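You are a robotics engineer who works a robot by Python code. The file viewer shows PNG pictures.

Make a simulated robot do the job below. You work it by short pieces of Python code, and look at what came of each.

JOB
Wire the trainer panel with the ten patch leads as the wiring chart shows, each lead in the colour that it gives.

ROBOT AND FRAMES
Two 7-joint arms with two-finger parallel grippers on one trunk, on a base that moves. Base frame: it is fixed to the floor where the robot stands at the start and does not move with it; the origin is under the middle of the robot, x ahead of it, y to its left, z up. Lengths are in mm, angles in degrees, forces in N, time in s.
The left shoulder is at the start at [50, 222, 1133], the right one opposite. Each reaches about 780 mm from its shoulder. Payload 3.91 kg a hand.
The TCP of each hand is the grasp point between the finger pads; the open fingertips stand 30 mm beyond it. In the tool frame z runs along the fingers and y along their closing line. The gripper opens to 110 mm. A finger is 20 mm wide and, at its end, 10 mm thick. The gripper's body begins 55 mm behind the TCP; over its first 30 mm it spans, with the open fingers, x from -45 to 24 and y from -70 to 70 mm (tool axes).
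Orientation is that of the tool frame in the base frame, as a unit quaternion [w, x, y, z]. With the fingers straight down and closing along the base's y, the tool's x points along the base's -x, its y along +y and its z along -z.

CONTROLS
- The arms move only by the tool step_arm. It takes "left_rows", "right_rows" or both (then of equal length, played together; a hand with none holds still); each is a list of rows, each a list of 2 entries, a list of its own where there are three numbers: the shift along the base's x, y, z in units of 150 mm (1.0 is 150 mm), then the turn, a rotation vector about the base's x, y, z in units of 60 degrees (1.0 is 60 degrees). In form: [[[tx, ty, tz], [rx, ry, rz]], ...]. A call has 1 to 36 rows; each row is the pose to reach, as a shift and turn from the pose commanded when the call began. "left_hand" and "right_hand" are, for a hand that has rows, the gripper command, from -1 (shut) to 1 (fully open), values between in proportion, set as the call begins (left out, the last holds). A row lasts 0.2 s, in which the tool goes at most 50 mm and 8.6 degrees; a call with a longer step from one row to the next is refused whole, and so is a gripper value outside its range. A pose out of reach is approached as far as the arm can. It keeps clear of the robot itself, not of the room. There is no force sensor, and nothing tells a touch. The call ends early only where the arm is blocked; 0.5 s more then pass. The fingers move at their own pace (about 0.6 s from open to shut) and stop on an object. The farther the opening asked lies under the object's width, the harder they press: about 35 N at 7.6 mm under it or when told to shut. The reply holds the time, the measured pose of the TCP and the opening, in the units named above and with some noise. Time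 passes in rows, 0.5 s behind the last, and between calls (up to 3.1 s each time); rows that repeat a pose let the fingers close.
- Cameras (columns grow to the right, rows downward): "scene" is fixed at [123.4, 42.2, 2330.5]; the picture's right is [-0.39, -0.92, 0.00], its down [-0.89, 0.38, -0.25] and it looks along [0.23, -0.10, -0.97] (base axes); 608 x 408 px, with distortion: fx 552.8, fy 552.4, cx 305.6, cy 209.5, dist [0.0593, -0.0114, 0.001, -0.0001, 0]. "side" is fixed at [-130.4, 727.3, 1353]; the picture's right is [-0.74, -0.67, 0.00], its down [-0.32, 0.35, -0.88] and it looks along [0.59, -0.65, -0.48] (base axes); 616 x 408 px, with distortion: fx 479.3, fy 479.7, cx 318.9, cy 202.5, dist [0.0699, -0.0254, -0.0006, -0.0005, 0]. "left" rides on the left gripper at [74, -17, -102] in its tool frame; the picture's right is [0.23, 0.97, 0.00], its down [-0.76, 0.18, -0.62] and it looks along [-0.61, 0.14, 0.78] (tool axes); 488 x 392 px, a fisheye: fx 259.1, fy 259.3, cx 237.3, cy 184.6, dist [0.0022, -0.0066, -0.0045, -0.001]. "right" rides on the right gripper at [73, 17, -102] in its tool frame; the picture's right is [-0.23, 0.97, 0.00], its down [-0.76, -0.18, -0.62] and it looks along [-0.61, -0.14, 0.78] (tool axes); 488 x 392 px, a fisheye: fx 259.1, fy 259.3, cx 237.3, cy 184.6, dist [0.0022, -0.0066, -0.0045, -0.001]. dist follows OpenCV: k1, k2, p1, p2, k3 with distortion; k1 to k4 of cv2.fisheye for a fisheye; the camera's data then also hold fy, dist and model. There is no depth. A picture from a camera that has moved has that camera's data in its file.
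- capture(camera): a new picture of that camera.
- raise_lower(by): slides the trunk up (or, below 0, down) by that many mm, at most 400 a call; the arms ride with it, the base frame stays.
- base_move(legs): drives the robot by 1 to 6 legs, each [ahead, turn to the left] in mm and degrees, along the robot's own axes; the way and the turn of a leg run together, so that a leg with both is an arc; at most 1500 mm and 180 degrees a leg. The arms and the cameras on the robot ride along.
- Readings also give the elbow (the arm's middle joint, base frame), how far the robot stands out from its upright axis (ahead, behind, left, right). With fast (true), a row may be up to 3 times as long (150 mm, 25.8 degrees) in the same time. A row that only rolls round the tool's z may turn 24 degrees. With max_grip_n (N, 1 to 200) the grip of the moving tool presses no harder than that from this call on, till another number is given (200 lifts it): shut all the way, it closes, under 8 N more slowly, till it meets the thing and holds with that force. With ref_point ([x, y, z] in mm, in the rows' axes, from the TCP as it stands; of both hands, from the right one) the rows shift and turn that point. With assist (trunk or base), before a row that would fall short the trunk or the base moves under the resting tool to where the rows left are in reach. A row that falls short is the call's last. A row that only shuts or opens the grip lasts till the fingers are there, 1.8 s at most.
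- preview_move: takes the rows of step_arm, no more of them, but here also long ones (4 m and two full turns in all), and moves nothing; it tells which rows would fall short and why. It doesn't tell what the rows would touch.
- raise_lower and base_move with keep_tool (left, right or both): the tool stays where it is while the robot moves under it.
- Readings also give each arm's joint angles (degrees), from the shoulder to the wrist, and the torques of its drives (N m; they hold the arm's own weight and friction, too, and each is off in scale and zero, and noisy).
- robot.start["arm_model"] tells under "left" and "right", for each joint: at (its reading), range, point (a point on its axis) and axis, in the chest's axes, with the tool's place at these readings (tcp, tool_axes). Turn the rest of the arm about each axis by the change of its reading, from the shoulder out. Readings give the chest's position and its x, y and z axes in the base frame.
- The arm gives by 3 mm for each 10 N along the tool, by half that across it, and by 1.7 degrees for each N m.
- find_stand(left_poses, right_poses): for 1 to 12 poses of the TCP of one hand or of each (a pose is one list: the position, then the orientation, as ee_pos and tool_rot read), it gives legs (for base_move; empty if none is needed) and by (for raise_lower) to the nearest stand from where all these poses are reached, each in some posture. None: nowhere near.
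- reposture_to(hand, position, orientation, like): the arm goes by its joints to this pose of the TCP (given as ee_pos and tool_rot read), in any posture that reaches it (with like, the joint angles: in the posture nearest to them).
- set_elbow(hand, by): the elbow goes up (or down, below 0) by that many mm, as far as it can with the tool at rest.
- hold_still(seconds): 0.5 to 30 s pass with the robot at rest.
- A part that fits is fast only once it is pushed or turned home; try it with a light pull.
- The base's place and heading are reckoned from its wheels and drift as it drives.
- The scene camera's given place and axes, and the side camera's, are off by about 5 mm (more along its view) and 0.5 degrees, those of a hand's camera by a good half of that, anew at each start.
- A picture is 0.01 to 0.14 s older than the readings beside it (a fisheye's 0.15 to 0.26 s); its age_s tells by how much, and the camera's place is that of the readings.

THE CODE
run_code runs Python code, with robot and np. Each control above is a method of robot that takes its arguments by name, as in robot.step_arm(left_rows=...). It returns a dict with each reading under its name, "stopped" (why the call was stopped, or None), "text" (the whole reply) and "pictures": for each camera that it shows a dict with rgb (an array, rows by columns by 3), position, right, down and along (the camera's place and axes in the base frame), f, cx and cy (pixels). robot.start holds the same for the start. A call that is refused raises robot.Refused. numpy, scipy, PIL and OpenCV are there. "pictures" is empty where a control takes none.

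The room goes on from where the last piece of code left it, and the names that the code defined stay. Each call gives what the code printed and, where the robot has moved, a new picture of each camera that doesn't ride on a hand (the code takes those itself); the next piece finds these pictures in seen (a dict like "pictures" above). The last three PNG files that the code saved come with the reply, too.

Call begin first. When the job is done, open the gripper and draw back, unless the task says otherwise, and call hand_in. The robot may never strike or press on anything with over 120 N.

Request:
begin()

```text
The code runs in /workdir/runs/start0.
time: 0.0
left_ee_pos: [403.3, -13.9, 1157.4]
left_tool_rot: [0.0, -0.001, 1.0, 0.0]
left_gripper_width: 109.9
left_joint angles: [126.1, 9.2, -96.8, 79.7, -54.8, 95.8, -109.8]
left_joint torques: [11.53, 0.91, 4.12, -2.4, 0.04, 0.0, 0.1]
left_elbow: [292.7, 250.9, 1305.0]
right_ee_pos: [253.8, -362.3, 1091.7]
right_tool_rot: [0.0, 0.0, 1.0, 0.0]
right_gripper_width: 109.8
right_joint angles: [43.8, 100.4, -13.4, 128.9, -63.7, 108.4, -141.9]
right_joint torques: [2.19, 6.73, 5.96, -2.68, 0.08, 0.0, -0.01]
right_elbow: [28.0, -513.3, 1183.0]
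trunk travel left (down, up): [-375.0, 107.0]
robot x, y, heading: [1.8, -0.6, 0.1]
stands out: [448.0, 293.0, 311.0, 584.0]
chest position: [-0.2, -0.0, 1133.4]
chest axes: [[1.0, 0.0, 0.0], [0.0, 1.0, 0.0], [0.0, 0.0, 1.0]]
at 0 s; pictures: scene, side
```

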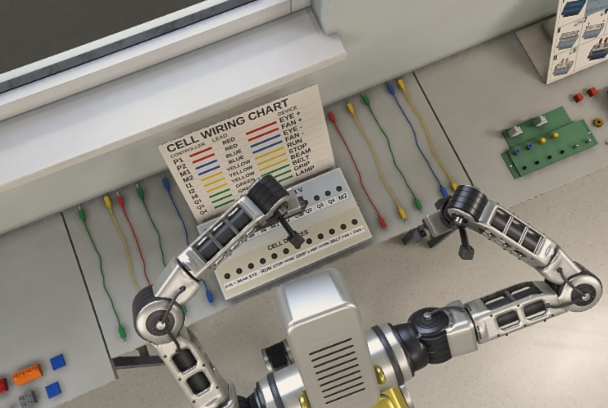

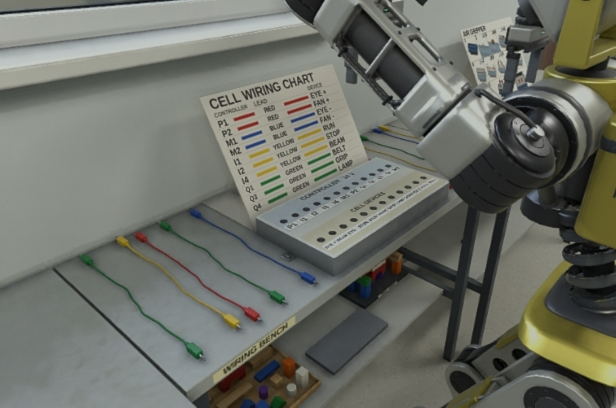

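```python
from PIL import Image
import json
print(robot.start.keys())
print(robot.start['arm_model'])
def save(p,name,s=2):
    im=Image.fromarray(p['rgb']); im=im.resize((im.width*s,im.height*s),Image.LANCZOS); im.save(name)
for c in ['left','right']:
    r=robot.capture(camera=c); p=r['pictures'][c]
    print({k:v for k,v in p.items() if k!='rgb'})
    save(p,c+'.png')
save(robot.start['pictures']['side'],'side.png',3)
print(r['text'])
```

```text
dict_keys(['stopped', 'text', 'time', 'left_ee_pos', 'left_tool_rot', 'left_gripper_width', 'left_joint angles', 'left_joint torques', 'left_elbow', 'right_ee_pos', 'right_tool_rot', 'right_gripper_width', 'right_joint angles', 'right_joint torques', 'right_elbow', 'trunk travel left (down, up)', 'robot x, y, heading', 'stands out', 'chest position', 'chest axes', 'pictures', 'arm_model'])
{'left': {'at': [126.12, 9.16, -96.8, 79.67, -54.84, 95.81, -109.76], 'range': [[-66.0, 170.0], [-23.0, 147.0], [-147.0, 147.0], [2.0, 144.0], [-164.0, 164.0], [-115.0, 115.0], [-172.0, 172.0]], 'point': [[50.0, 157.8, 0.0], [50.0, 222.2, 0.0], [121.2, 236.5, 52.0], [291.3, 250.0, 173.1], [337.4, 170.4, 194.0], [403.4, -12.8, 213.9], [403.4, -12.9, 158.9]], 'axis': [[0.0, -1.0, 0.0], [-0.5895, 0.0, 0.8078], [-0.7975, -0.1593, -0.5819], [0.5701, 0.1169, -0.8132], [-0.3373, 0.9359, -0.1019], [0.9407, 0.3391, 0.0001], [-0.0003, 0.0006, 1.0]], 'slides': [False, False, False, False, False, False, False], 'tcp': [403.5, -13.0, 23.9], 'tool_axes': [[-1.0, -0.001, -0.0003], [-0.001, 1.0, -0.0006], [0.0003, -0.0006, -1.0]]}, 'right': {'at': [43.81, 100.36, -13.4, 128.92, -63.67, 108.37, -141.89], 'range': [[-66.0, 170.0], [-23.0, 147.0], [-147.0, 147.0], [2.0, 144.0], [-164.0, 164.0], [-115.0, 115.0], [-172.0, 172.0]], 'point': [[50.0, -157.8, 0.0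], [50.0, -222.2, 0.0], [38.9, -310.1, 11.6], [30.2, -515.8, 48.8], [107.9, -477.7, 86.2], [254.2, -363.0, 147.8], [254.1, -363.0, 92.8]], 'axis': [[0.0, -1.0, 0.0], [-0.7217, 0.0, -0.6923], [-0.1244, -0.9837, 0.1297], [-0.4953, 0.1749, 0.851], [0.7471, 0.5856, 0.3145], [-0.617, 0.787, 0.0003], [-0.0008, -0.0002, -1.0]], 'slides': [False, False, False, False, False, False, False], 'tcp': [254.0, -363.0, -42.2], 'tool_axes': [[-1.0, 0.0002, 0.0008], [0.0002, 1.0, -0.0002], [-0.0008, -0.0002, -1.0]]}}
{'position': array([ 329.2,  -30.7, 1259.3]), 'right': array([-2.274e-01,  9.738e-01, -6.000e-04]), 'down': array([0.7614, 0.1782, 0.6233]), 'along': array([ 0.6071,  0.1412, -0.782 ]), 'f': 259.1, 'cx': 237.3, 'cy': 184.6, 'fy': 259.3, 'dist': array([ 0.0022, -0.0066, -0.0045, -0.001 ]), 'model': 'fisheye', 'age_s': 0.224}
{'position': array([ 180.2, -347.1, 1193.6]), 'right': array([ 2.272e-01,  9.738e-01, -2.000e-04]), 'down': array([ 0.762 , -0.1777,  0.6227]), 'along': array([ 0.6064, -0.1417, -0.7824]), 'f': 259.1, 'cx': 237.3, 'cy': 184.6, 'fy': 259.3, 'dist': array([ 0.0022, -0.0066, -0.0045, -0.001 ]), 'model': 'fisheye', 'age_s': 0.226}
taken
at 0 s; pictures: left.png, right.png, side.png
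```

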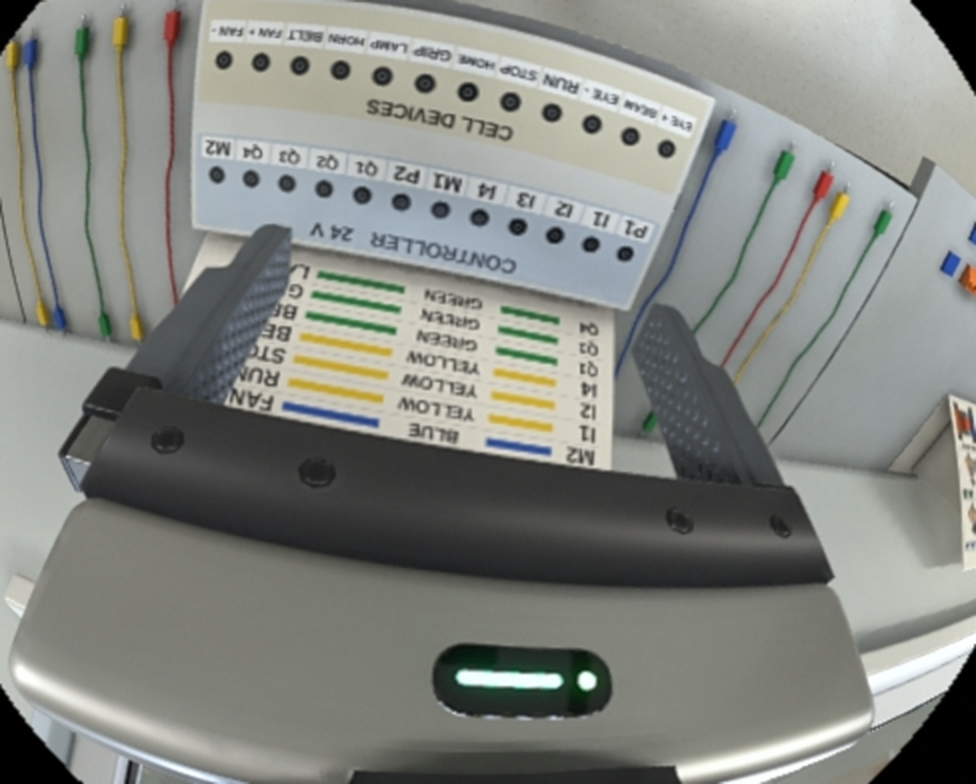

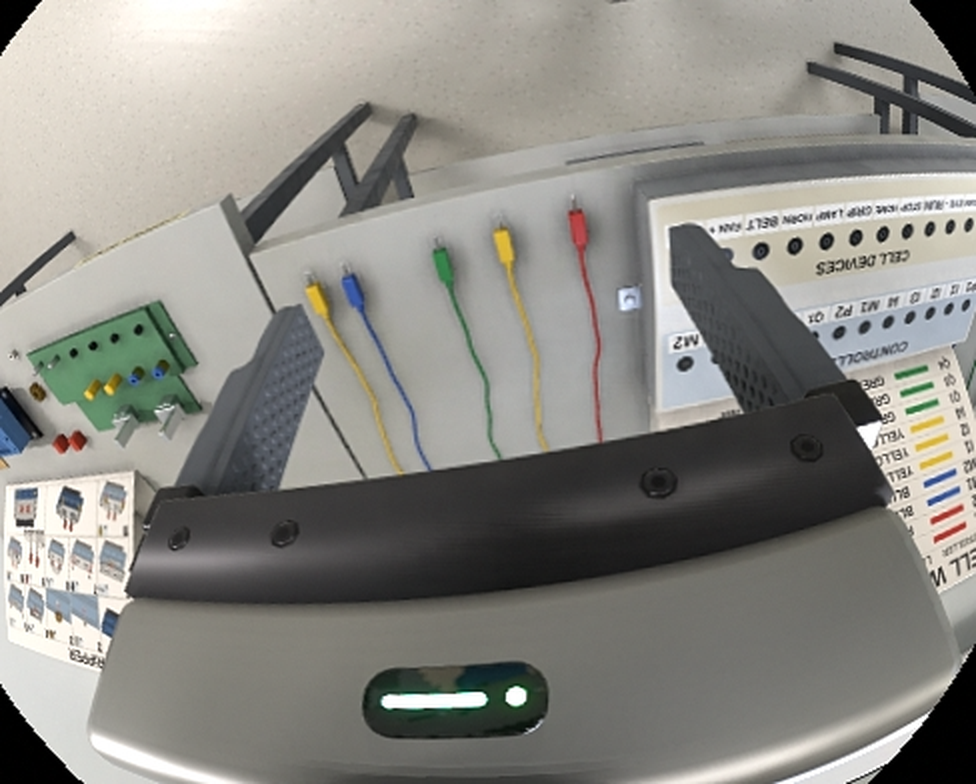

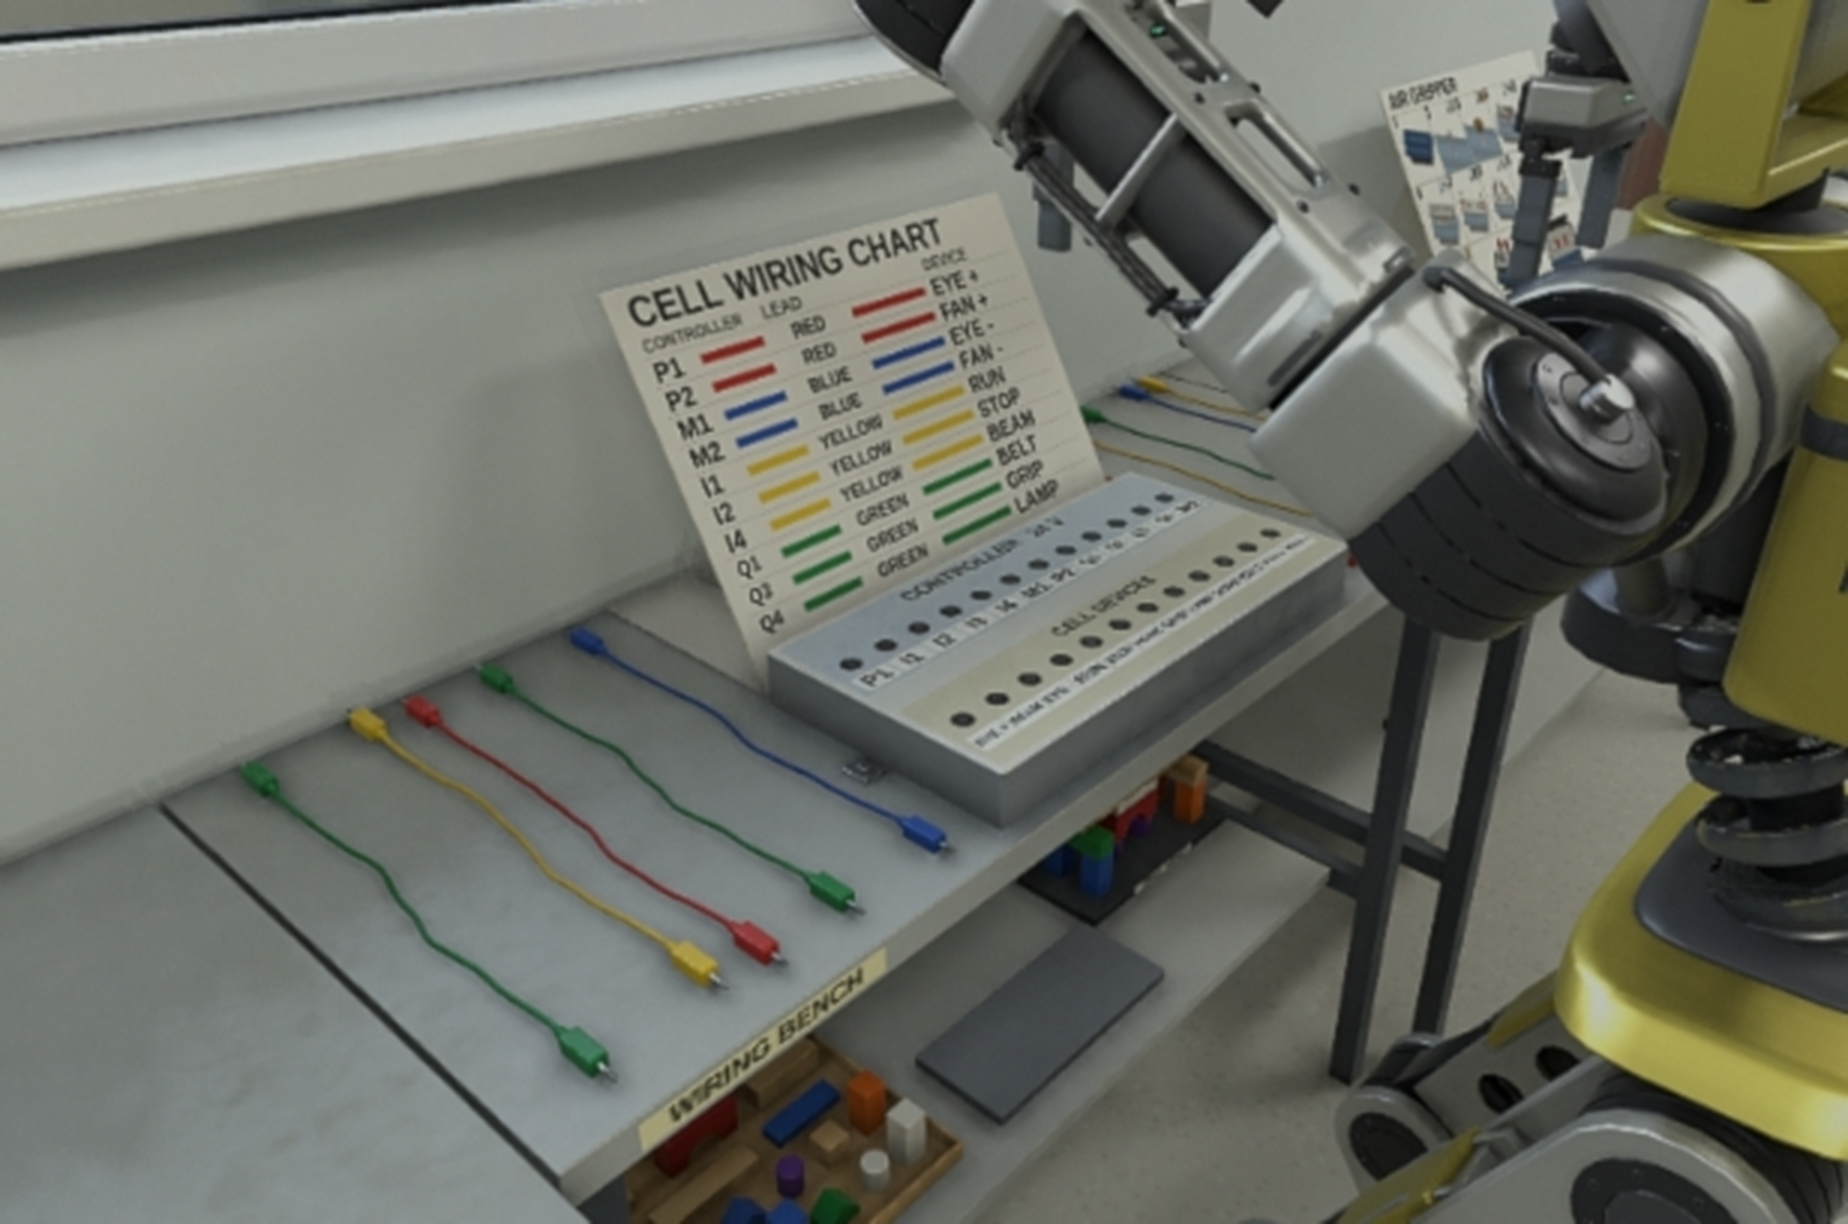

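```python
import cv2
from scipy.spatial.transform import Rotation as Rot, Slerp
from scipy.optimize import least_squares
np.set_printoptions(precision=2,suppress=True,linewidth=160)
def camR(p): return np.array([p['right'],p['down'],p['along']],float)
def Kof(p): return np.array([[p['f'],0,p['cx']],[0,p.get('fy',p['f']),p['cy']],[0,0,1.]])
def proj(p,X):
    X=np.atleast_2d(np.array(X,float)); Xc=(X-p['position'])@camR(p).T
    d=np.array(p['dist'],float)
    if p.get('model')=='fisheye':
        r=np.hypot(Xc[:,0],Xc[:,1])+1e-12; th=np.arctan2(r,Xc[:,2])
        td=th*(1+d[0]*th**2+d[1]*th**4+d[2]*th**6+d[3]*th**8)
        return np.c_[p['cx']+p['f']*td*Xc[:,0]/r,p['cy']+p['fy']*td*Xc[:,1]/r]
    return cv2.projectPoints(Xc,np.zeros(3),np.zeros(3),Kof(p),d)[0][:,0]
def ray(p,uv):
    uv=np.atleast_2d(np.array(uv,float)); d=np.array(p['dist'],float)
    if p.get('model')=='fisheye':
        x=(uv[:,0]-p['cx'])/p['f']; y=(uv[:,1]-p['cy'])/p['fy']; td=np.hypot(x,y)+1e-12; th=td.copy()
        for i in range(20): th=td/(1+d[0]*th**2+d[1]*th**4+d[2]*th**6+d[3]*th**8)
        v=np.c_[np.sin(th)*x/td,np.sin(th)*y/td,np.cos(th)]
    else:
        n=cv2.undistortPoints(uv[:,None],Kof(p),d)[:,0]; v=np.c_[n,np.ones(len(n))]
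    v=v@camR(p); return v/np.linalg.norm(v,axis=1)[:,None]
def onz(p,uv,z):
    v=ray(p,uv); return p['position']+v*((z-p['position'][2])/v[:,2])[:,None]
def tri(obs):
    A=np.zeros((3,3));b=np.zeros(3)
    for p,uv in obs:
        v=ray(p,uv)[0]; M=np.eye(3)-np.outer(v,v); A+=M;b+=M@p['position']
    X=np.linalg.solve(A,b); return X,[float(np.linalg.norm(proj(p,X)[0]-uv).round(1)) for p,uv in obs]
L0=robot.capture(camera='left')['pictures']['left']; R0=robot.capture(camera='right')['pictures']['right']
S0=robot.start['pictures']['side']; T0=robot.start['pictures']['scene']
print({k:v for k,v in S0.items() if k!='rgb'})
u=lambda x,y,s:((x+.5)/s-.5,(y+.5)/s-.5)
print('P1',tri([(L0,u(625,253,2)),(S0,u(850,663,3))]))
print('M2',tri([(L0,u(217,175,2)),(S0,u(1165,497,3)),(R0,u(685,364,2))]))
print('EYE+',tri([(L0,u(666,148,2)),(S0,u(962,719,3))]))
print('FAN-',tri([(L0,u(224,60,2)),(S0,u(1270,533,3))]))
print('corner fl',tri([(L0,u(715,97,2)),(S0,u(1003,772,3))]))
print('corner bl',tri([(L0,u(632,311,2)),(S0,u(770,652,3))]))
print('blue near',tri([(L0,u(725,135,2)),(S0,u(925,833,3)),(T0,(210,296))]))
print('green near',tri([(L0,u(882,222,2)),(S0,u(583,1050,3)),(T0,(122,331))]))
print('green far',tri([(S0,u(260,778,3)),(T0,(82,214))]))
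print('blue far',tri([(S0,u(587,640,3)),(T0,(166,185))]))
print('red near R',tri([(L0,u(172,27,2)),(R0,u(578,228,2)),(T0,(383,222))]))
print('yel near R',tri([(L0,u(12,55,2)),(R0,u(316,297,2))]))
print('chart TL',tri([(S0,u(600,293,3)),(T0,(158,143))]))
print('chart TR',tri([(S0,u(998,193,3)),(T0,(318,85))]))
save(T0,'scene.png',3)
```

```text
{'position': array([-130.4,  727.3, 1353. ]), 'right': array([-0.74, -0.67,  0.  ]), 'down': array([-0.32,  0.35, -0.88]), 'along': array([ 0.59, -0.65, -0.48]), 'f': 479.3, 'cx': 318.9, 'cy': 202.5, 'fy': 479.7, 'dist': array([ 0.07, -0.03, -0.  , -0.  ,  0.  ]), 'model': 'radial', 'age_s': 0.066}
P1 (array([493.94, 148.47, 843.22]), [2.3, 2.0])
M2 (array([ 492.23, -223.73,  844.19]), [1.8, 2.2, 1.9])
EYE+ (array([389.8 , 148.03, 843.68]), [2.5, 2.2])
FAN- (array([ 389.45, -222.18,  846.87]), [2.4, 1.8])
corner fl (array([332.08, 173.96, 843.42]), [2.6, 2.5])
corner bl (array([547.51, 176.97, 844.47]), [0.9, 0.8])
blue near (array([360.63, 218.87, 806.65]), [3.1, 1.3, 2.1])
green near (array([366.68, 463.69, 806.23]), [2.7, 3.0, 3.1])
green far (array([711.5 , 467.32, 815.54]), [2.5, 1.6])
blue far (array([702.02, 227.06, 817.  ]), [0.7, 0.6])
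red near R (array([ 361.44, -301.69,  803.17]), [1.5, 1.9, 1.8])
yel near R (array([ 371.33, -539.65,  801.17]), [0.5, 0.6])
chart TL (array([ 711.72,  175.99, 1066.92]), [2.5, 2.1])
chart TR (array([ 706.29, -239.41, 1065.31]), [0.3, 0.3])
at 0 s; pictures: scene.png
```

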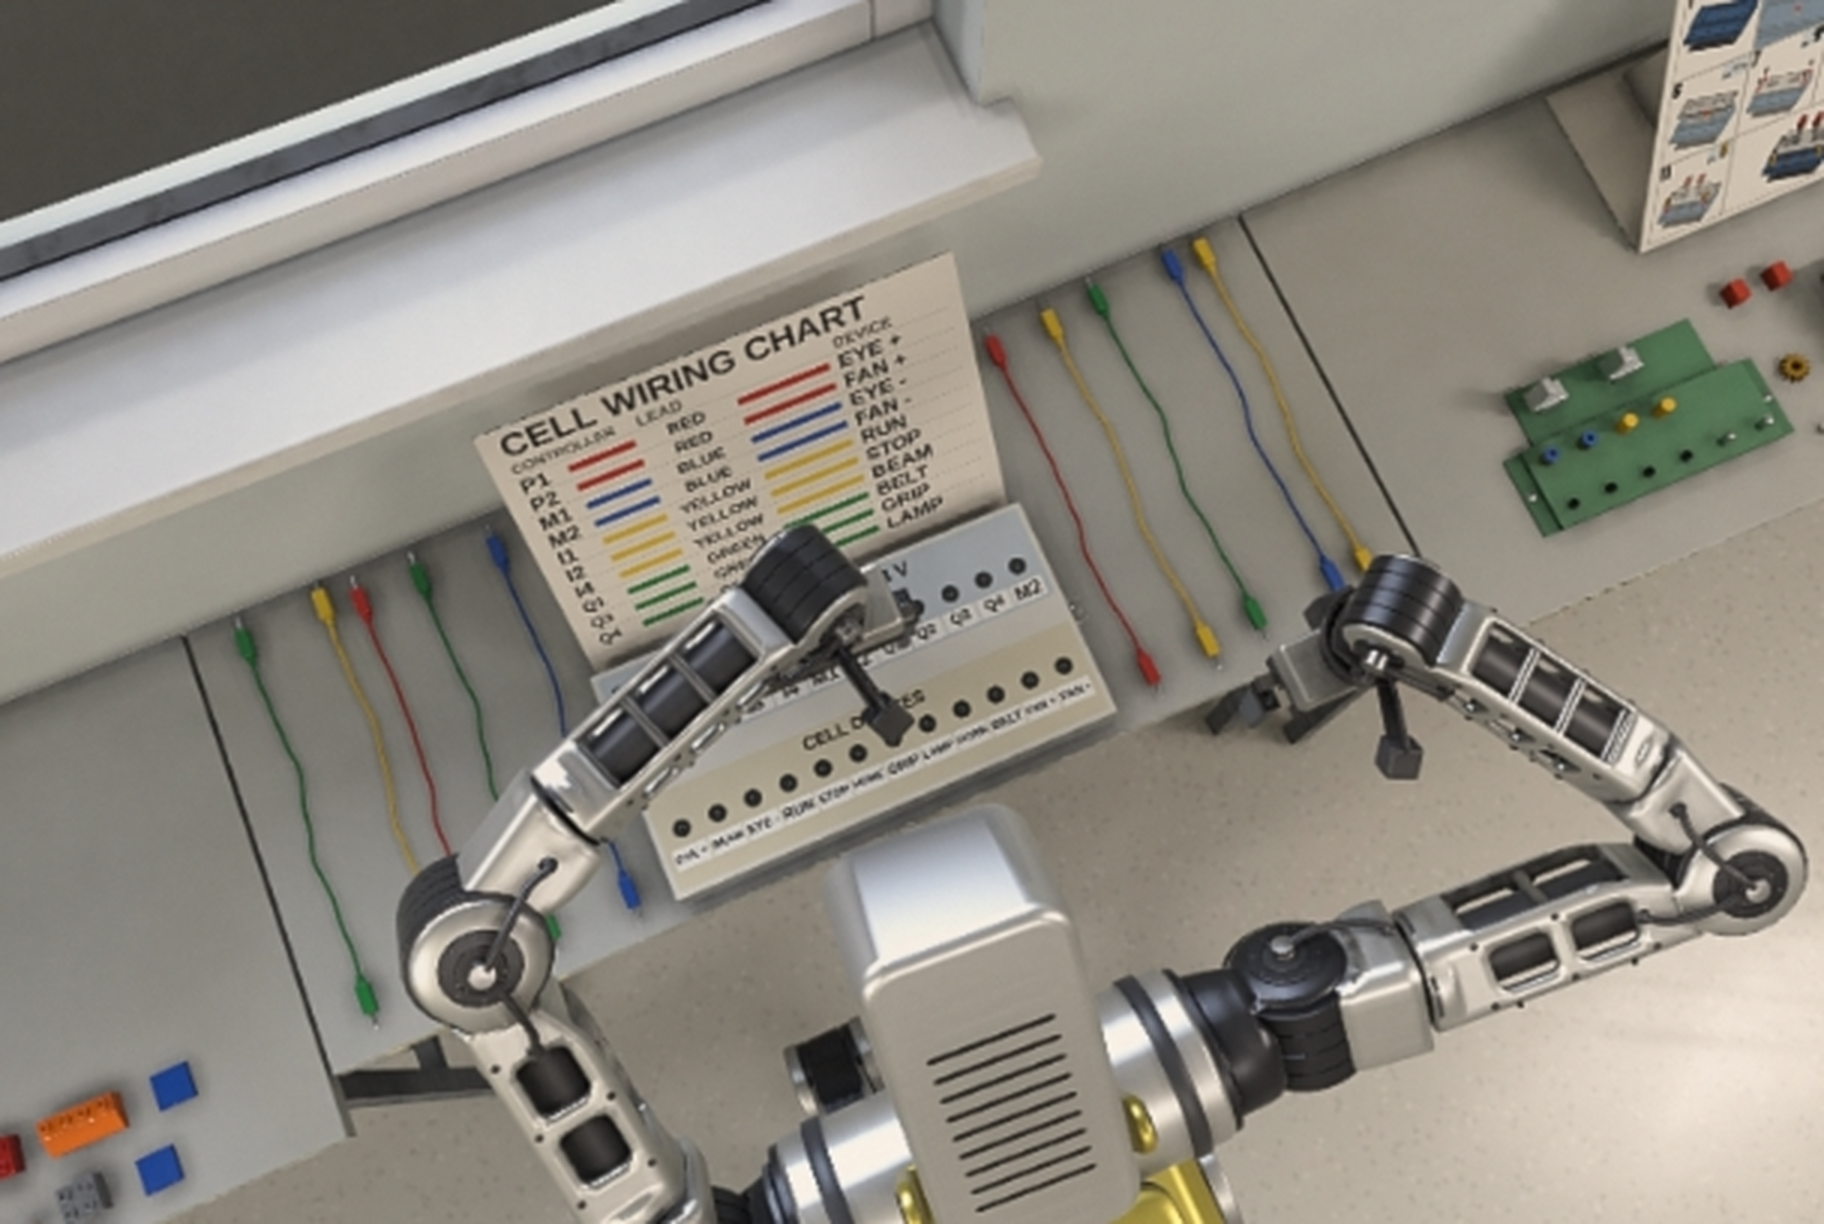

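```python
def q2R(q): return Rot.from_quat([q[1],q[2],q[3],q[0]]).as_matrix()
def R2q(R): q=Rot.from_matrix(R).as_quat(); return [float(q[3]),float(q[0]),float(q[1]),float(q[2])]
def RX(a): return Rot.from_euler('x',a,degrees=True).as_matrix()
def RY(a): return Rot.from_euler('y',a,degrees=True).as_matrix()
def RZ(a): return Rot.from_euler('z',a,degrees=True).as_matrix()
DOWN=np.diag([-1.,1,-1])
ST={'r':robot.start}
def meas(h,r=None):
    r=r or ST['r']; return np.array(r[h+'_ee_pos'],float),q2R(r[h+'_tool_rot'])
CMD={h:meas(h) for h in ['left','right']}
def ang(Ra,Rb): return np.degrees(Rot.from_matrix(Ra@Rb.T).magnitude())
def path(h,wps,v=40,w=7.5,start=None,ref=None):
    p0,R0=start or CMD[h]; out=[]; ref=np.zeros(3) if ref is None else np.array(ref,float)
    for wp in wps:
        p1=np.array(wp[0],float); R1=wp[1] if wp[1] is not None else R0; vv=wp[2] if len(wp)>2 else v
        n=max(1,int(np.ceil(max(np.linalg.norm(p1-p0)/vv,ang(R1,R0)/w))))
        rv=Rot.from_matrix(R1@R0.T).as_rotvec()
        for i in range(1,n+1):
            t=i/n; R=Rot.from_rotvec(rv*t).as_matrix()@R0
            out.append(((p0+R0@ref)*(1-t)+(p1+R1@ref)*t-R@ref,R))
        p0,R0=p1,R1
    return out
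def rows_of(h,poses):
    p0,R0=CMD[h]
    return [[((p-p0)/150).tolist(),(Rot.from_matrix(R@R0.T).as_rotvec(degrees=True)/60).tolist()] for p,R in poses]
def play(P,grip={},verbose=True,**kw):
    n=max(len(v) for v in P.values()); P={h:v+[v[-1]]*(n-len(v)) for h,v in P.items()}
    i=0
    while i<n:
        j=min(n,i+36)
        for h in P:
            for k in range(i+1,j):
                if ang(P[h][k][1],CMD[h][1])>170: j=k;break
        a=dict(kw)
        for h in P:
            a[h+'_rows']=rows_of(h,P[h][i:j])
            if h in grip: a[h+'_hand']=float(np.clip(grip[h]/55-1,-1,1))
        r=robot.step_arm(**a); ST['r']=r
        for h in P: CMD[h]=P[h][j-1]
        if r['stopped']:
            print('STOPPED',r['stopped']); 
            for h in P: print(h,'wanted',CMD[h][0],'at',meas(h)[0]); CMD[h]=meas(h)
            raise RuntimeError('stopped')
        i=j
    if verbose:
        for h in P: stat(h)
    return r
def stat(h):
    r=ST['r']; p,R=meas(h)
    print(h,'p',p,'err',p-CMD[h][0],'aerr %.2f'%ang(R,CMD[h][1]),'w',r[h+'_gripper_width'],'q',np.round(r[h+'_joint angles']).astype(int),'elb',np.round(r[h+'_elbow']).astype(int))
def go(h,wps,grip=None,v=40,w=7.5,hold=0,verbose=True,ref=None,**kw):
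    P=path(h,wps,v,w,ref=ref); P+=[P[-1]]*hold
    return play({h:P},{} if grip is None else {h:grip},verbose,**kw)
def snap(c):
    r=robot.capture(camera=c); p=r['pictures'][c]
    if c in ('left','right'):
        p['tcp']=meas(c); p['cmd']=CMD[c]; p['hand']=c; p['q']=np.array(ST['r'][c+'_joint angles'])
    return p
print(robot.capture(camera='left').keys())
r=go('left',[([430,-30,1000],DOWN)],grip=110,hold=2)
print(r['text']); print(r['pictures'].keys())
a=snap('left'); save(a,'a.png')
```

```text
dict_keys(['stopped', 'text', 'taken', 'pictures'])
left p [ 431.1  -29.2 1000.7] err [1.1 0.8 0.7] aerr 0.16 w 109.9 q [ 111    7 -106   85  -67   79 -107] elb [ 329  238 1238]
time: 1.8
left_ee_pos: [431.1, -29.2, 1000.7]
left_tool_rot: [0.0, -0.001, 1.0, -0.001]
left_gripper_width: 109.9
left_joint angles: [111.3, 6.8, -106.2, 84.9, -67.4, 79.2, -107.1]
left_joint torques: [12.42, 0.33, 4.45, -1.34, -0.1, -0.09, 0.16]
left_elbow: [329.3, 238.5, 1238.2]
right_ee_pos: [253.9, -362.4, 1091.6]
right_tool_rot: [0.0, 0.0, 1.0, 0.0]
right_gripper_width: 109.8
right_joint angles: [43.9, 100.4, -13.5, 129.0, -63.7, 108.3, -141.9]
right_joint torques: [2.14, 6.65, 5.98, -2.76, 0.1, 0.03, -0.01]
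right_elbow: [28.0, -513.3, 1183.0]
left joints allow a turn about the tool's z of: [60.0, -310.0]
trunk travel left (down, up): [-375.0, 107.0]
robot x, y, heading: [1.8, -0.6, 0.1]
stands out: [476.0, 293.0, 300.0, 584.0]
chest position: [-0.1, -0.0, 1133.6]
chest axes: [[1.0, 0.0, -0.0001], [0.0, 1.0, 0.0], [0.0001, 0.0, 1.0]]
dict_keys([])
at 2 s; pictures: scene, side, a.png
```

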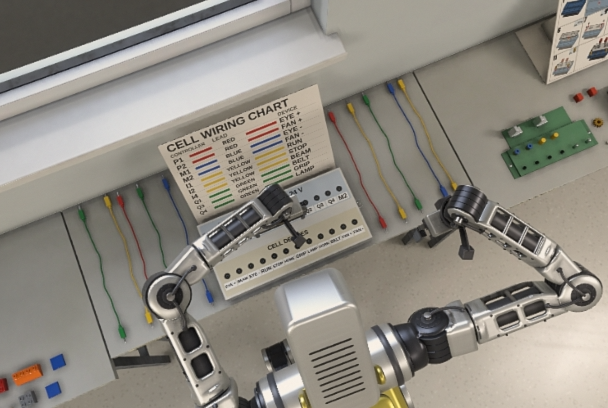

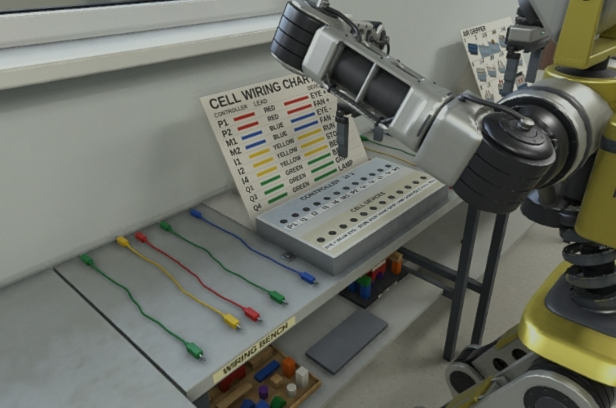

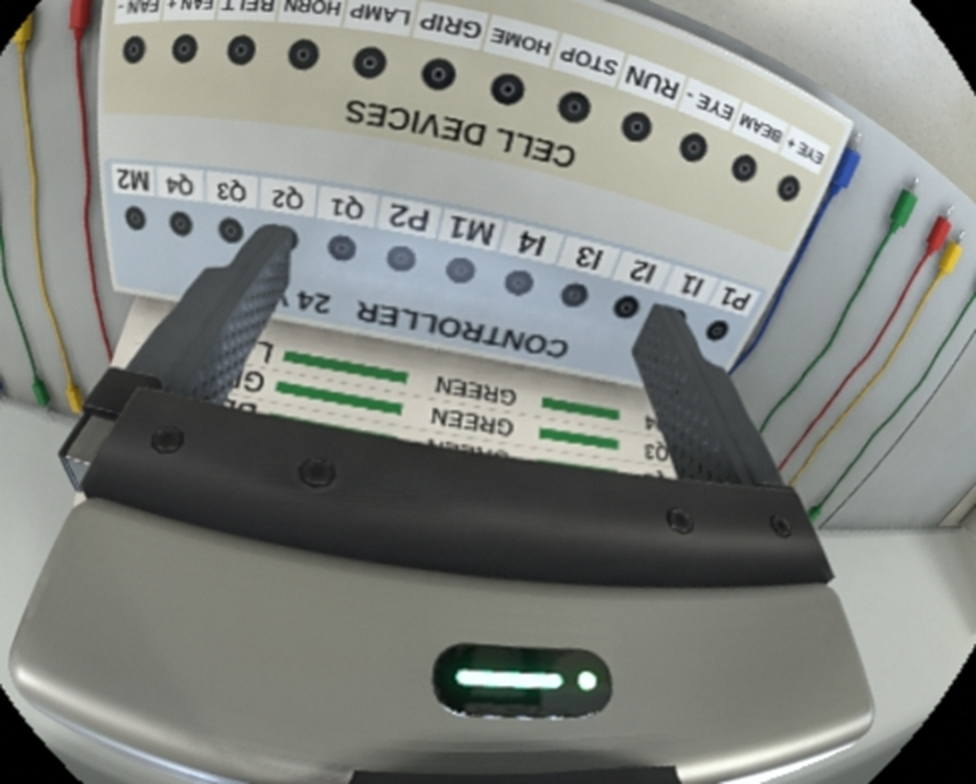

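```python
AM=robot.start['arm_model']
def fk(h,q,chest=(0,0,1133.5),full=False):
    m=AM[h]; R=np.eye(3); t=np.zeros(3); pts=[];axs=[]
    for i in range(7):
        a=np.array(m['axis'][i]); p=np.array(m['point'][i])
        pts.append(R@p+t+chest); axs.append(R@a)
        Ri=Rot.from_rotvec(a/np.linalg.norm(a)*np.radians(q[i]-m['at'][i])).as_matrix()
        t=R@(p-Ri@p)+t; R=R@Ri
    P=R@np.array(m['tcp'])+t+chest; Rt=R@np.array(m['tool_axes']).T
    return (P,Rt,np.array(pts),np.array(axs)) if full else (P,Rt)
print(fk('left',ST['r']['left_joint angles']))
def TR(yaw=0,pitch=0,roll=0):
    # pitch>0: fingers point forward (+x); yaw about vertical; roll about tool z
    return RZ(yaw)@RY(-pitch)@DOWN@RZ(roll)
CAL={'left':[a],'right':[]}
views=[([440,60,930],TR(0,0)),([440,-100,930],TR(0,0)),([470,0,910],TR(0,-15)),([440,0,920],TR(0,25)),([440,20,930],TR(-35,10)),([440,0,930],TR(-70,0)),([440,0,930],TR(-110,0)),([430,0,950],TR(-70,25)),([440,60,930],TR(-20,0)),([440,80,930],TR(30,0))]
for p,R in views:
    go('left',[(p,R)],hold=3); CAL['left'].append(snap('left'))
def sheet(ps,name,cols=3,s=1):
    ims=[p['rgb'] if isinstance(p,dict) else p for p in ps]; H,W=ims[0].shape[:2]
    rows=(len(ims)+cols-1)//cols; M=np.zeros((rows*H,cols*W,3),np.uint8)
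    for i,im in enumerate(ims): M[i//cols*H:(i//cols+1)*H,i%cols*W:(i%cols+1)*W]=im
    im=Image.fromarray(M); im.resize((int(im.width*s),int(im.height*s)),Image.LANCZOS).save(name)
sheet(CAL['left'],'a.png',4)
```

```text
(array([ 431.01,  -28.28, 1000.51]), array([[-1.,  0.,  0.],
       [ 0.,  1., -0.],
       [-0., -0., -1.]]))
left p [440.7  62.7 929.8] err [ 0.7  2.7 -0.2] aerr 0.11 w 109.9 q [ 107   21 -114   96  -76   71 -111] elb [ 324  310 1208]
left p [439.1 -99.1 929.6] err [-0.9  0.9 -0.4] aerr 0.11 w 109.9 q [ 102   -8 -109   69  -72   76 -107] elb [ 338  164 1185]
left p [468.9   1.3 907.3] err [-1.1  1.3 -2.7] aerr 0.32 w 109.9 q [  96    4 -109   64  -64   84 -126] elb [ 346  226 1158]
left p [440.7   2.3 919.4] err [ 0.7  2.3 -0.6] aerr 0.23 w 109.9 q [ 112    9 -121  107 -103   61  -78] elb [ 331  250 1235]
left p [441.   21.2 930. ] err [1.  1.2 0. ] aerr 0.06 w 109.9 q [ 109   17 -116  100  -81   60 -137] elb [ 327  297 1220]
left p [439.2   1.6 930.1] err [-0.8  1.6  0.1] aerr 2.99 w 109.9 q [  95   14  -98   89  -86   82 -173] elb [ 342  279 1155]
left p [439.5   3.7 929.4] err [-0.5  3.7 -0.6] aerr 43.01 w 109.9 q [  89   15  -91   89  -91   88 -172] elb [ 342  278 1129]
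left p [430.4   3.1 949.7] err [ 0.4  3.1 -0.3] aerr 42.64 w 109.9 q [  83   30  -84  108  -99   69 -130] elb [ 314  354 1103]
left p [441.   61.5 930.2] err [1.  1.5 0.2] aerr 42.85 w 109.9 q [ 87  24 -88  96 -94  91 -86] elb [ 329  327 1118]
left p [439.6  83.6 930. ] err [-0.4  3.6  0. ] aerr 42.61 w 109.9 q [ 86  28 -87  98 -94  92 -38] elb [ 321  340 1113]
at 18 s; pictures: scene, side, a.png
```

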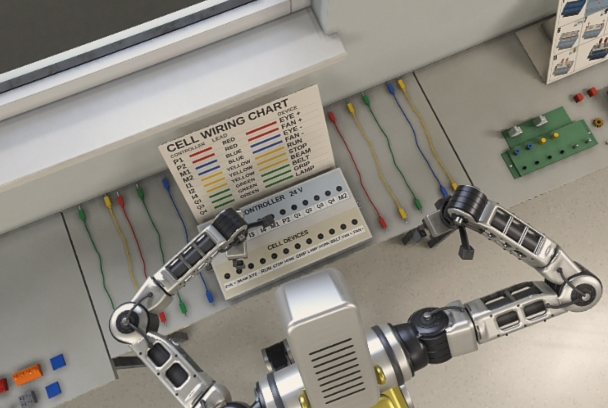

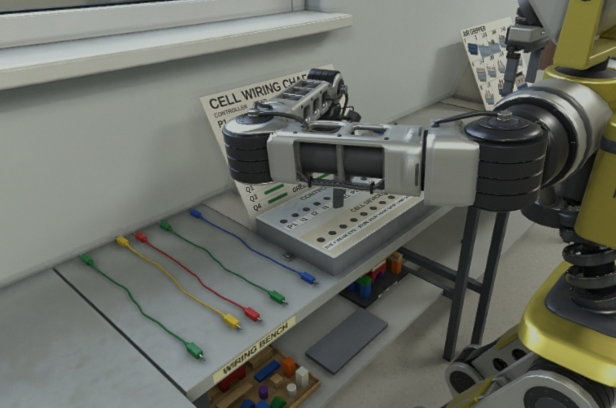

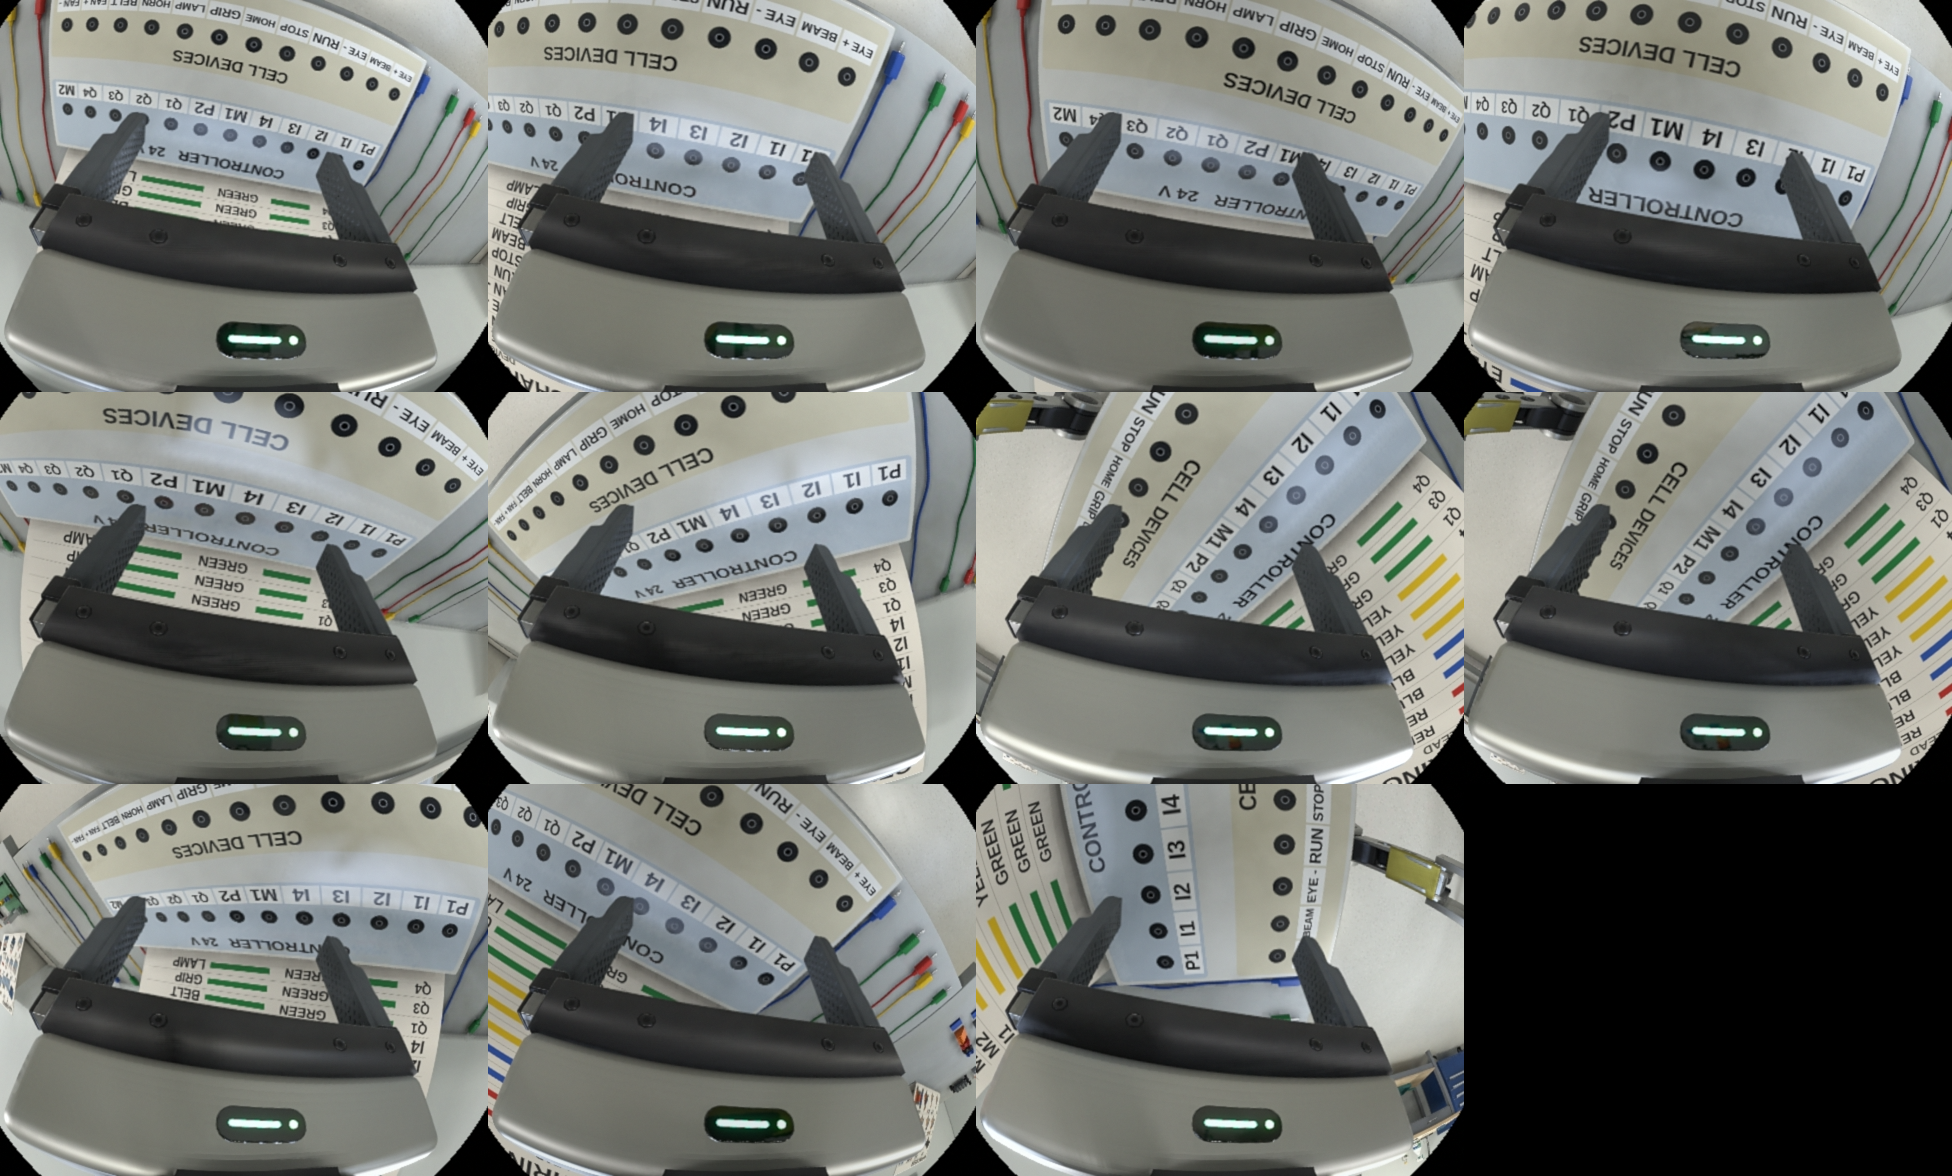

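```python
def play(P,grip={},verbose=True,tol=7,**kw):
    n=max(len(v) for v in P.values()); P={h:v+[v[-1]]*(n-len(v)) for h,v in P.items()}
    i=0
    while i<n:
        j=min(n,i+36)
        for h in P:
            for k in range(i+1,j):
                if ang(P[h][k][1],CMD[h][1])>170: j=k;break
        a=dict(kw)
        for h in P:
            a[h+'_rows']=rows_of(h,P[h][i:j])
            if h in grip: a[h+'_hand']=float(np.clip(grip[h]/55-1,-1,1))
        r=robot.step_arm(**a); ST['r']=r
        for h in P: CMD[h]=P[h][j-1]
        bad=[h for h in P if np.linalg.norm(meas(h)[0]-CMD[h][0])>tol or ang(meas(h)[1],CMD[h][1])>2.5]
        extra=[l for l in r['text'].split('\n') if not l.startswith(('time','left_','right_','trunk travel','robot x','stands out','chest','left joints allow','right joints allow'))]
        if extra: print('NOTE',extra)
        if r['stopped'] or bad:
            print('STOPPED',r['stopped'],bad)
            for h in P: stat(h); CMD[h]=meas(h)
            raise RuntimeError('stopped')
        i=j
    if verbose:
        for h in P: stat(h)
    return r
CMD['left']=meas('left')
CN=['P1','I1','I2','I3','I4','M1','P2','Q1','Q2','Q3','Q4','M2']
DN=['EYE+','BEAM','EYE-','RUN','STOP','HOME','GRIP','LAMP','HORN','BELT','FAN+','FAN-']
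def grid(g):
    x,y,z,yaw,pit,dx=g[:6]; P=[]
    for row in (0.5,-0.5):
        for i in range(12): P.append(np.array([x,y,z])+RZ(yaw)@np.array([row*dx,(5.5-i)*pit,0]))
    return np.array(P)
G=np.array([441.5,-37,844,0,33.8,104])
MOUNT={'left':np.zeros(6),'right':np.zeros(6)}
def fixcam(p,m=None):
    m=MOUNT[p['hand']] if m is None else m
    q=dict(p); C=camR(p); q['position']=p['position']+C.T@m[:3]
    C2=Rot.from_rotvec(np.radians(m[3:6])).as_matrix()@C
    q['right'],q['down'],q['along']=C2; return q
def rect(p,c,ex,ey,nx,ny,res):
    X,Y=np.meshgrid((np.arange(nx)-(nx-1)/2)*res,(np.arange(ny)-(ny-1)/2)*res)
    P=np.array(c,float)+X.reshape(-1,1)*np.array(ex,float)+Y.reshape(-1,1)*np.array(ey,float)
    uv=proj(p,P).astype(np.float32).reshape(ny,nx,2)
    return cv2.remap(p['rgb'],uv[...,0],uv[...,1],cv2.INTER_CUBIC)
def top(p,c,nx,ny,res): return rect(p,c,[0,-1,0],[-1,0,0],nx,ny,res)
sheet([top(fixcam(p),[441,-37,844],640,260,0.7) for p in CAL['left']],'a.png',3)
for p in CAL['left']:
    P,R=p['tcp']; print(R.T@(p['position']-P), (R.T@p['along']).round(4).tolist())
```

```text
[  73.73  -17.05 -100.77] [-0.6063, 0.142, 0.7824]
[  74.74  -18.25 -102.1 ] [-0.6073, 0.1397, 0.7821]
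[  73.64  -18.85 -102.9 ] [-0.606, 0.1405, 0.7829]
[  73.44  -18.22 -103.72] [-0.6055, 0.1411, 0.7833]
[  74.51  -18.24 -102.22] [-0.6049, 0.1434, 0.7832]
[  73.21  -18.52 -102.34] [-0.6054, 0.142, 0.7831]
[  74.07  -16.29 -101.8 ] [-0.6068, 0.1395, 0.7826]
[  73.7   -18.93 -102.67] [-0.6091, 0.1404, 0.7807]
[  74.58  -16.84 -103.52] [-0.6056, 0.1405, 0.7834]
[  74.18  -15.   -101.46] [-0.6083, 0.1404, 0.7813]
[  72.97  -18.1  -101.6 ] [-0.6048, 0.143, 0.7834]
at 18 s; pictures: a.png
```

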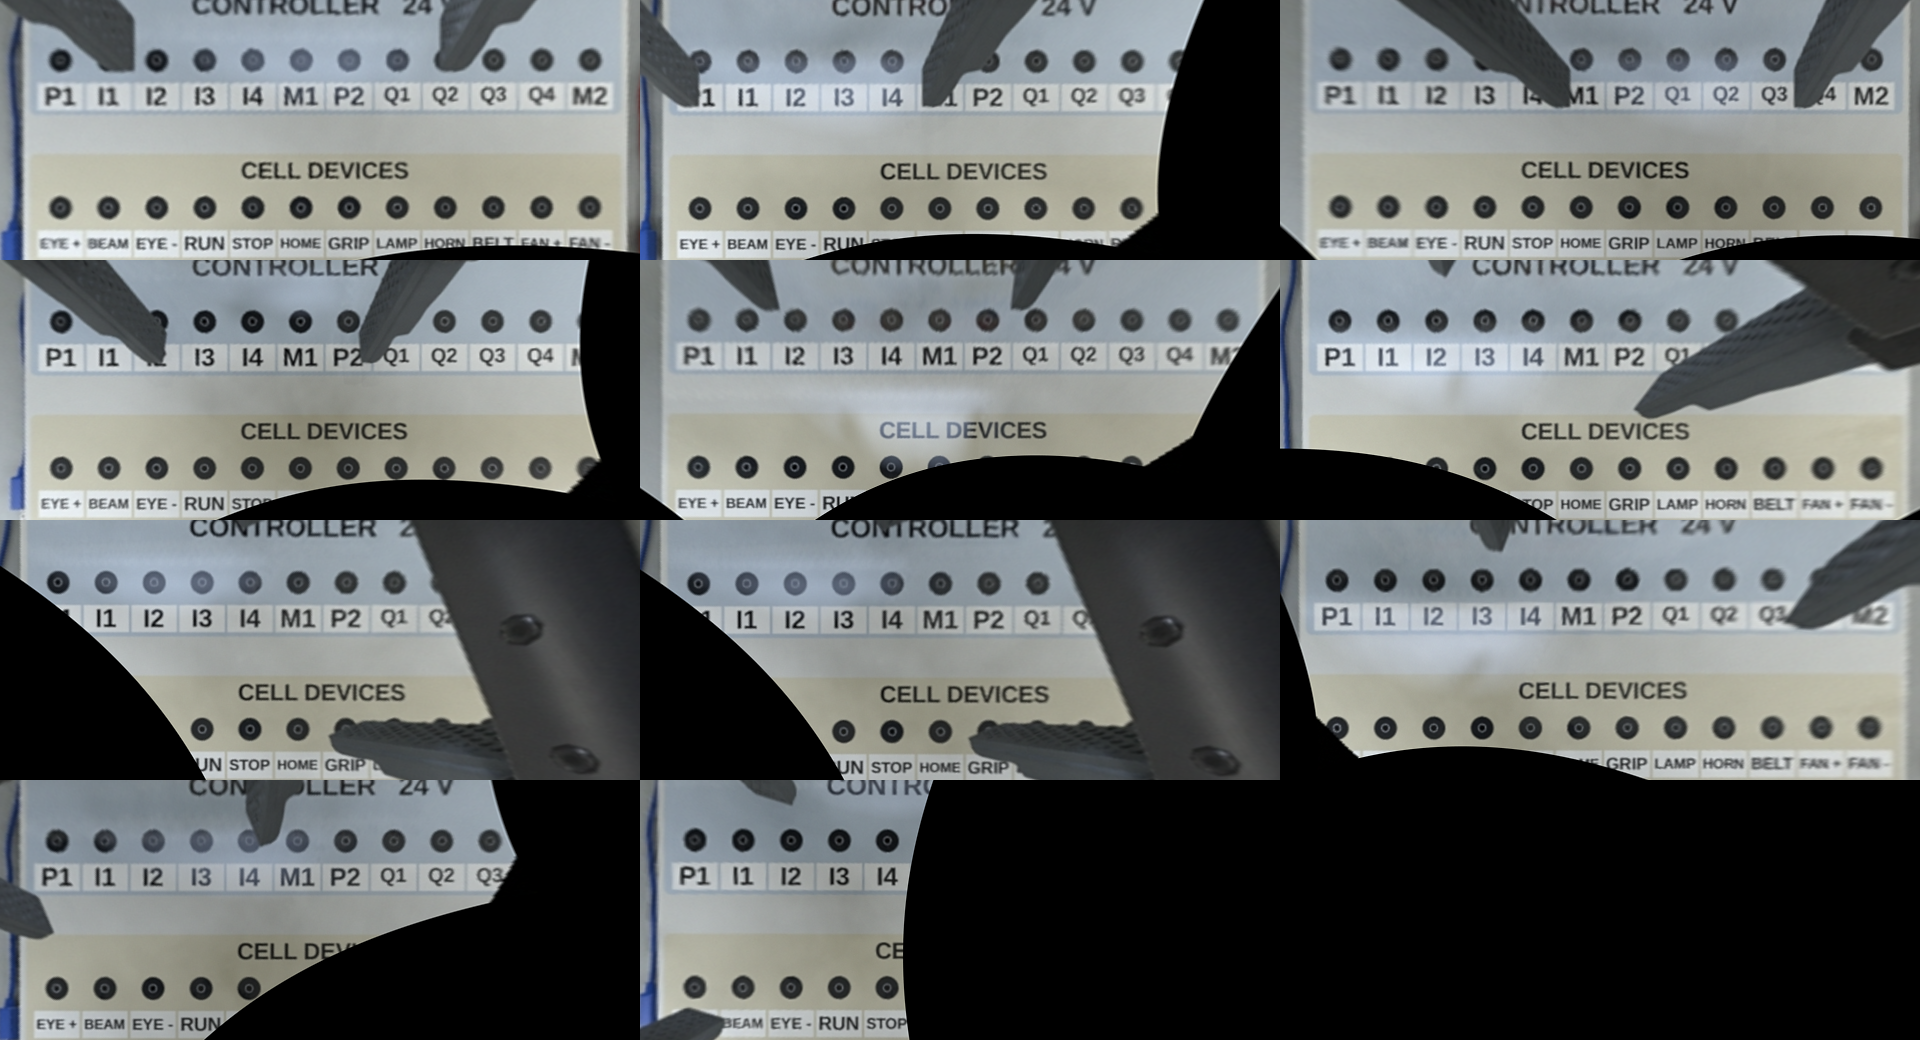

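```python
def find_sock(p,c,win=16,res=0.25):
    n=int(2*win/res)+1
    im=top(p,c,n,n,res).astype(float).mean(2)
    X,Y=np.meshgrid(np.arange(n)-(n-1)/2,np.arange(n)-(n-1)/2)
    k=int(11/res); kx,ky=np.meshgrid(np.arange(-k,k+1)*res,np.arange(-k,k+1)*res); kr=np.hypot(kx,ky)
    T=np.clip((kr-8)/1.2+.5,0,1).astype(np.float32)
    m=cv2.matchTemplate(im.astype(np.float32),T,cv2.TM_CCOEFF_NORMED)
    _,sc,_,loc=cv2.minMaxLoc(m); cx,cy=loc[0]+k,loc[1]+k
    if sc<0.6: return None
    from scipy.ndimage import map_coordinates as mc
    A=np.radians(np.arange(0,360,10)); rr=np.arange(5,11.5,0.1); pts=[]
    for a in A:
        v=mc(im,[cy+rr*np.sin(a)/res,cx+rr*np.cos(a)/res],order=1,mode='nearest')
        lo=v[:8].mean(); hi=v[-10:].mean()
        if hi-lo<25 or hi<90: continue
        i=np.argmax(v>(lo+hi)/2)
        if i==0: continue
        r_=rr[i-1]+0.1*((lo+hi)/2-v[i-1])/(v[i]-v[i-1]); pts.append((r_*np.cos(a),r_*np.sin(a)))
    if len(pts)<33: return None
    pts=np.array(pts); f=least_squares(lambda x:np.hypot(*(pts-x[:2]).T)-x[2],[0,0,8.])
    if np.std(f.fun)>0.3: return None
    dx=(cx-(n-1)/2)*res+f.x[0]; dy=(cy-(n-1)/2)*res+f.x[1]
    return np.array(c)+np.array([-dy,-dx,0]),f.x[2]
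def detect(p):
    q=fixcam(p); out={}
    for i,c in enumerate(grid(G)):
        s=find_sock(q,c)
        if s is not None: out[i]=proj(q,s[0])[0]
    return out
def bundle(hands):
    global G
    for h in hands:
        for p in CAL[h]: p['det']=detect(p)
    def res(x,per=False):
        P=grid(x[:6]); o=[]
        for k,h in enumerate(hands):
            for p in CAL[h]:
                if not p['det']: continue
                q=fixcam(p,x[6+6*k:12+6*k]); idx=list(p['det'])
                e=proj(q,P[idx])-np.array([p['det'][i] for i in idx]); o.append(e.ravel())
                if per: print(h,len(idx),e.mean(0),e.std(0))
        return np.concatenate(o)
    f=least_squares(res,np.concatenate([G]+[MOUNT[h] for h in hands]),loss='soft_l1',f_scale=0.3)
    G=f.x[:6]
    for k,h in enumerate(hands): MOUNT[h]=f.x[6+6*k:12+6*k]
    res(f.x,True); print(G,MOUNT,f.fun.std())
bundle(['left']); bundle(['left'])
```

```text
left 22 [0.24 0.12] [0.21 0.18]
left 17 [0.57 0.07] [0.38 0.19]
left 20 [-0.02  0.06] [0.23 0.24]
left 18 [0.2 0.4] [0.26 0.16]
left 16 [-0.01  0.17] [0.21 0.24]
left 17 [ 0.39 -0.94] [0.12 0.17]
left 11 [-1.73  0.34] [0.36 0.31]
left 11 [ 0.14 -0.  ] [0.36 0.31]
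left 21 [-1.71 -0.2 ] [0.54 0.21]
left 13 [-0.84 -0.09] [0.22 0.08]
left 10 [-0.03 -0.4 ] [0.21 0.2 ]
[437.17 -38.78 844.16   0.39  34.01 103.98] {'left': array([ 1.22,  0.41, -2.24, -0.06, -0.26,  0.31]), 'right': array([0., 0., 0., 0., 0., 0.])} 0.6639647283423687
left 22 [0.25 0.12] [0.21 0.18]
left 17 [0.58 0.08] [0.38 0.2 ]
left 20 [-0.02  0.06] [0.23 0.24]
left 18 [0.2  0.41] [0.26 0.16]
left 16 [-0.01  0.17] [0.21 0.24]
left 17 [ 0.4  -0.93] [0.12 0.17]
left 11 [-1.72  0.34] [0.36 0.31]
left 11 [ 0.13 -0.01] [0.36 0.31]
left 21 [-1.71 -0.2 ] [0.54 0.21]
left 13 [-0.84 -0.09] [0.22 0.08]
left 10 [-0.02 -0.41] [0.21 0.2 ]
[437.18 -38.79 844.16   0.39  34.01 103.99] {'left': array([ 1.21,  0.42, -2.25, -0.06, -0.26,  0.3 ]), 'right': array([0., 0., 0., 0., 0., 0.])} 0.6632775284614976
at 18 s; pictures: none, as the robot has not moved
```

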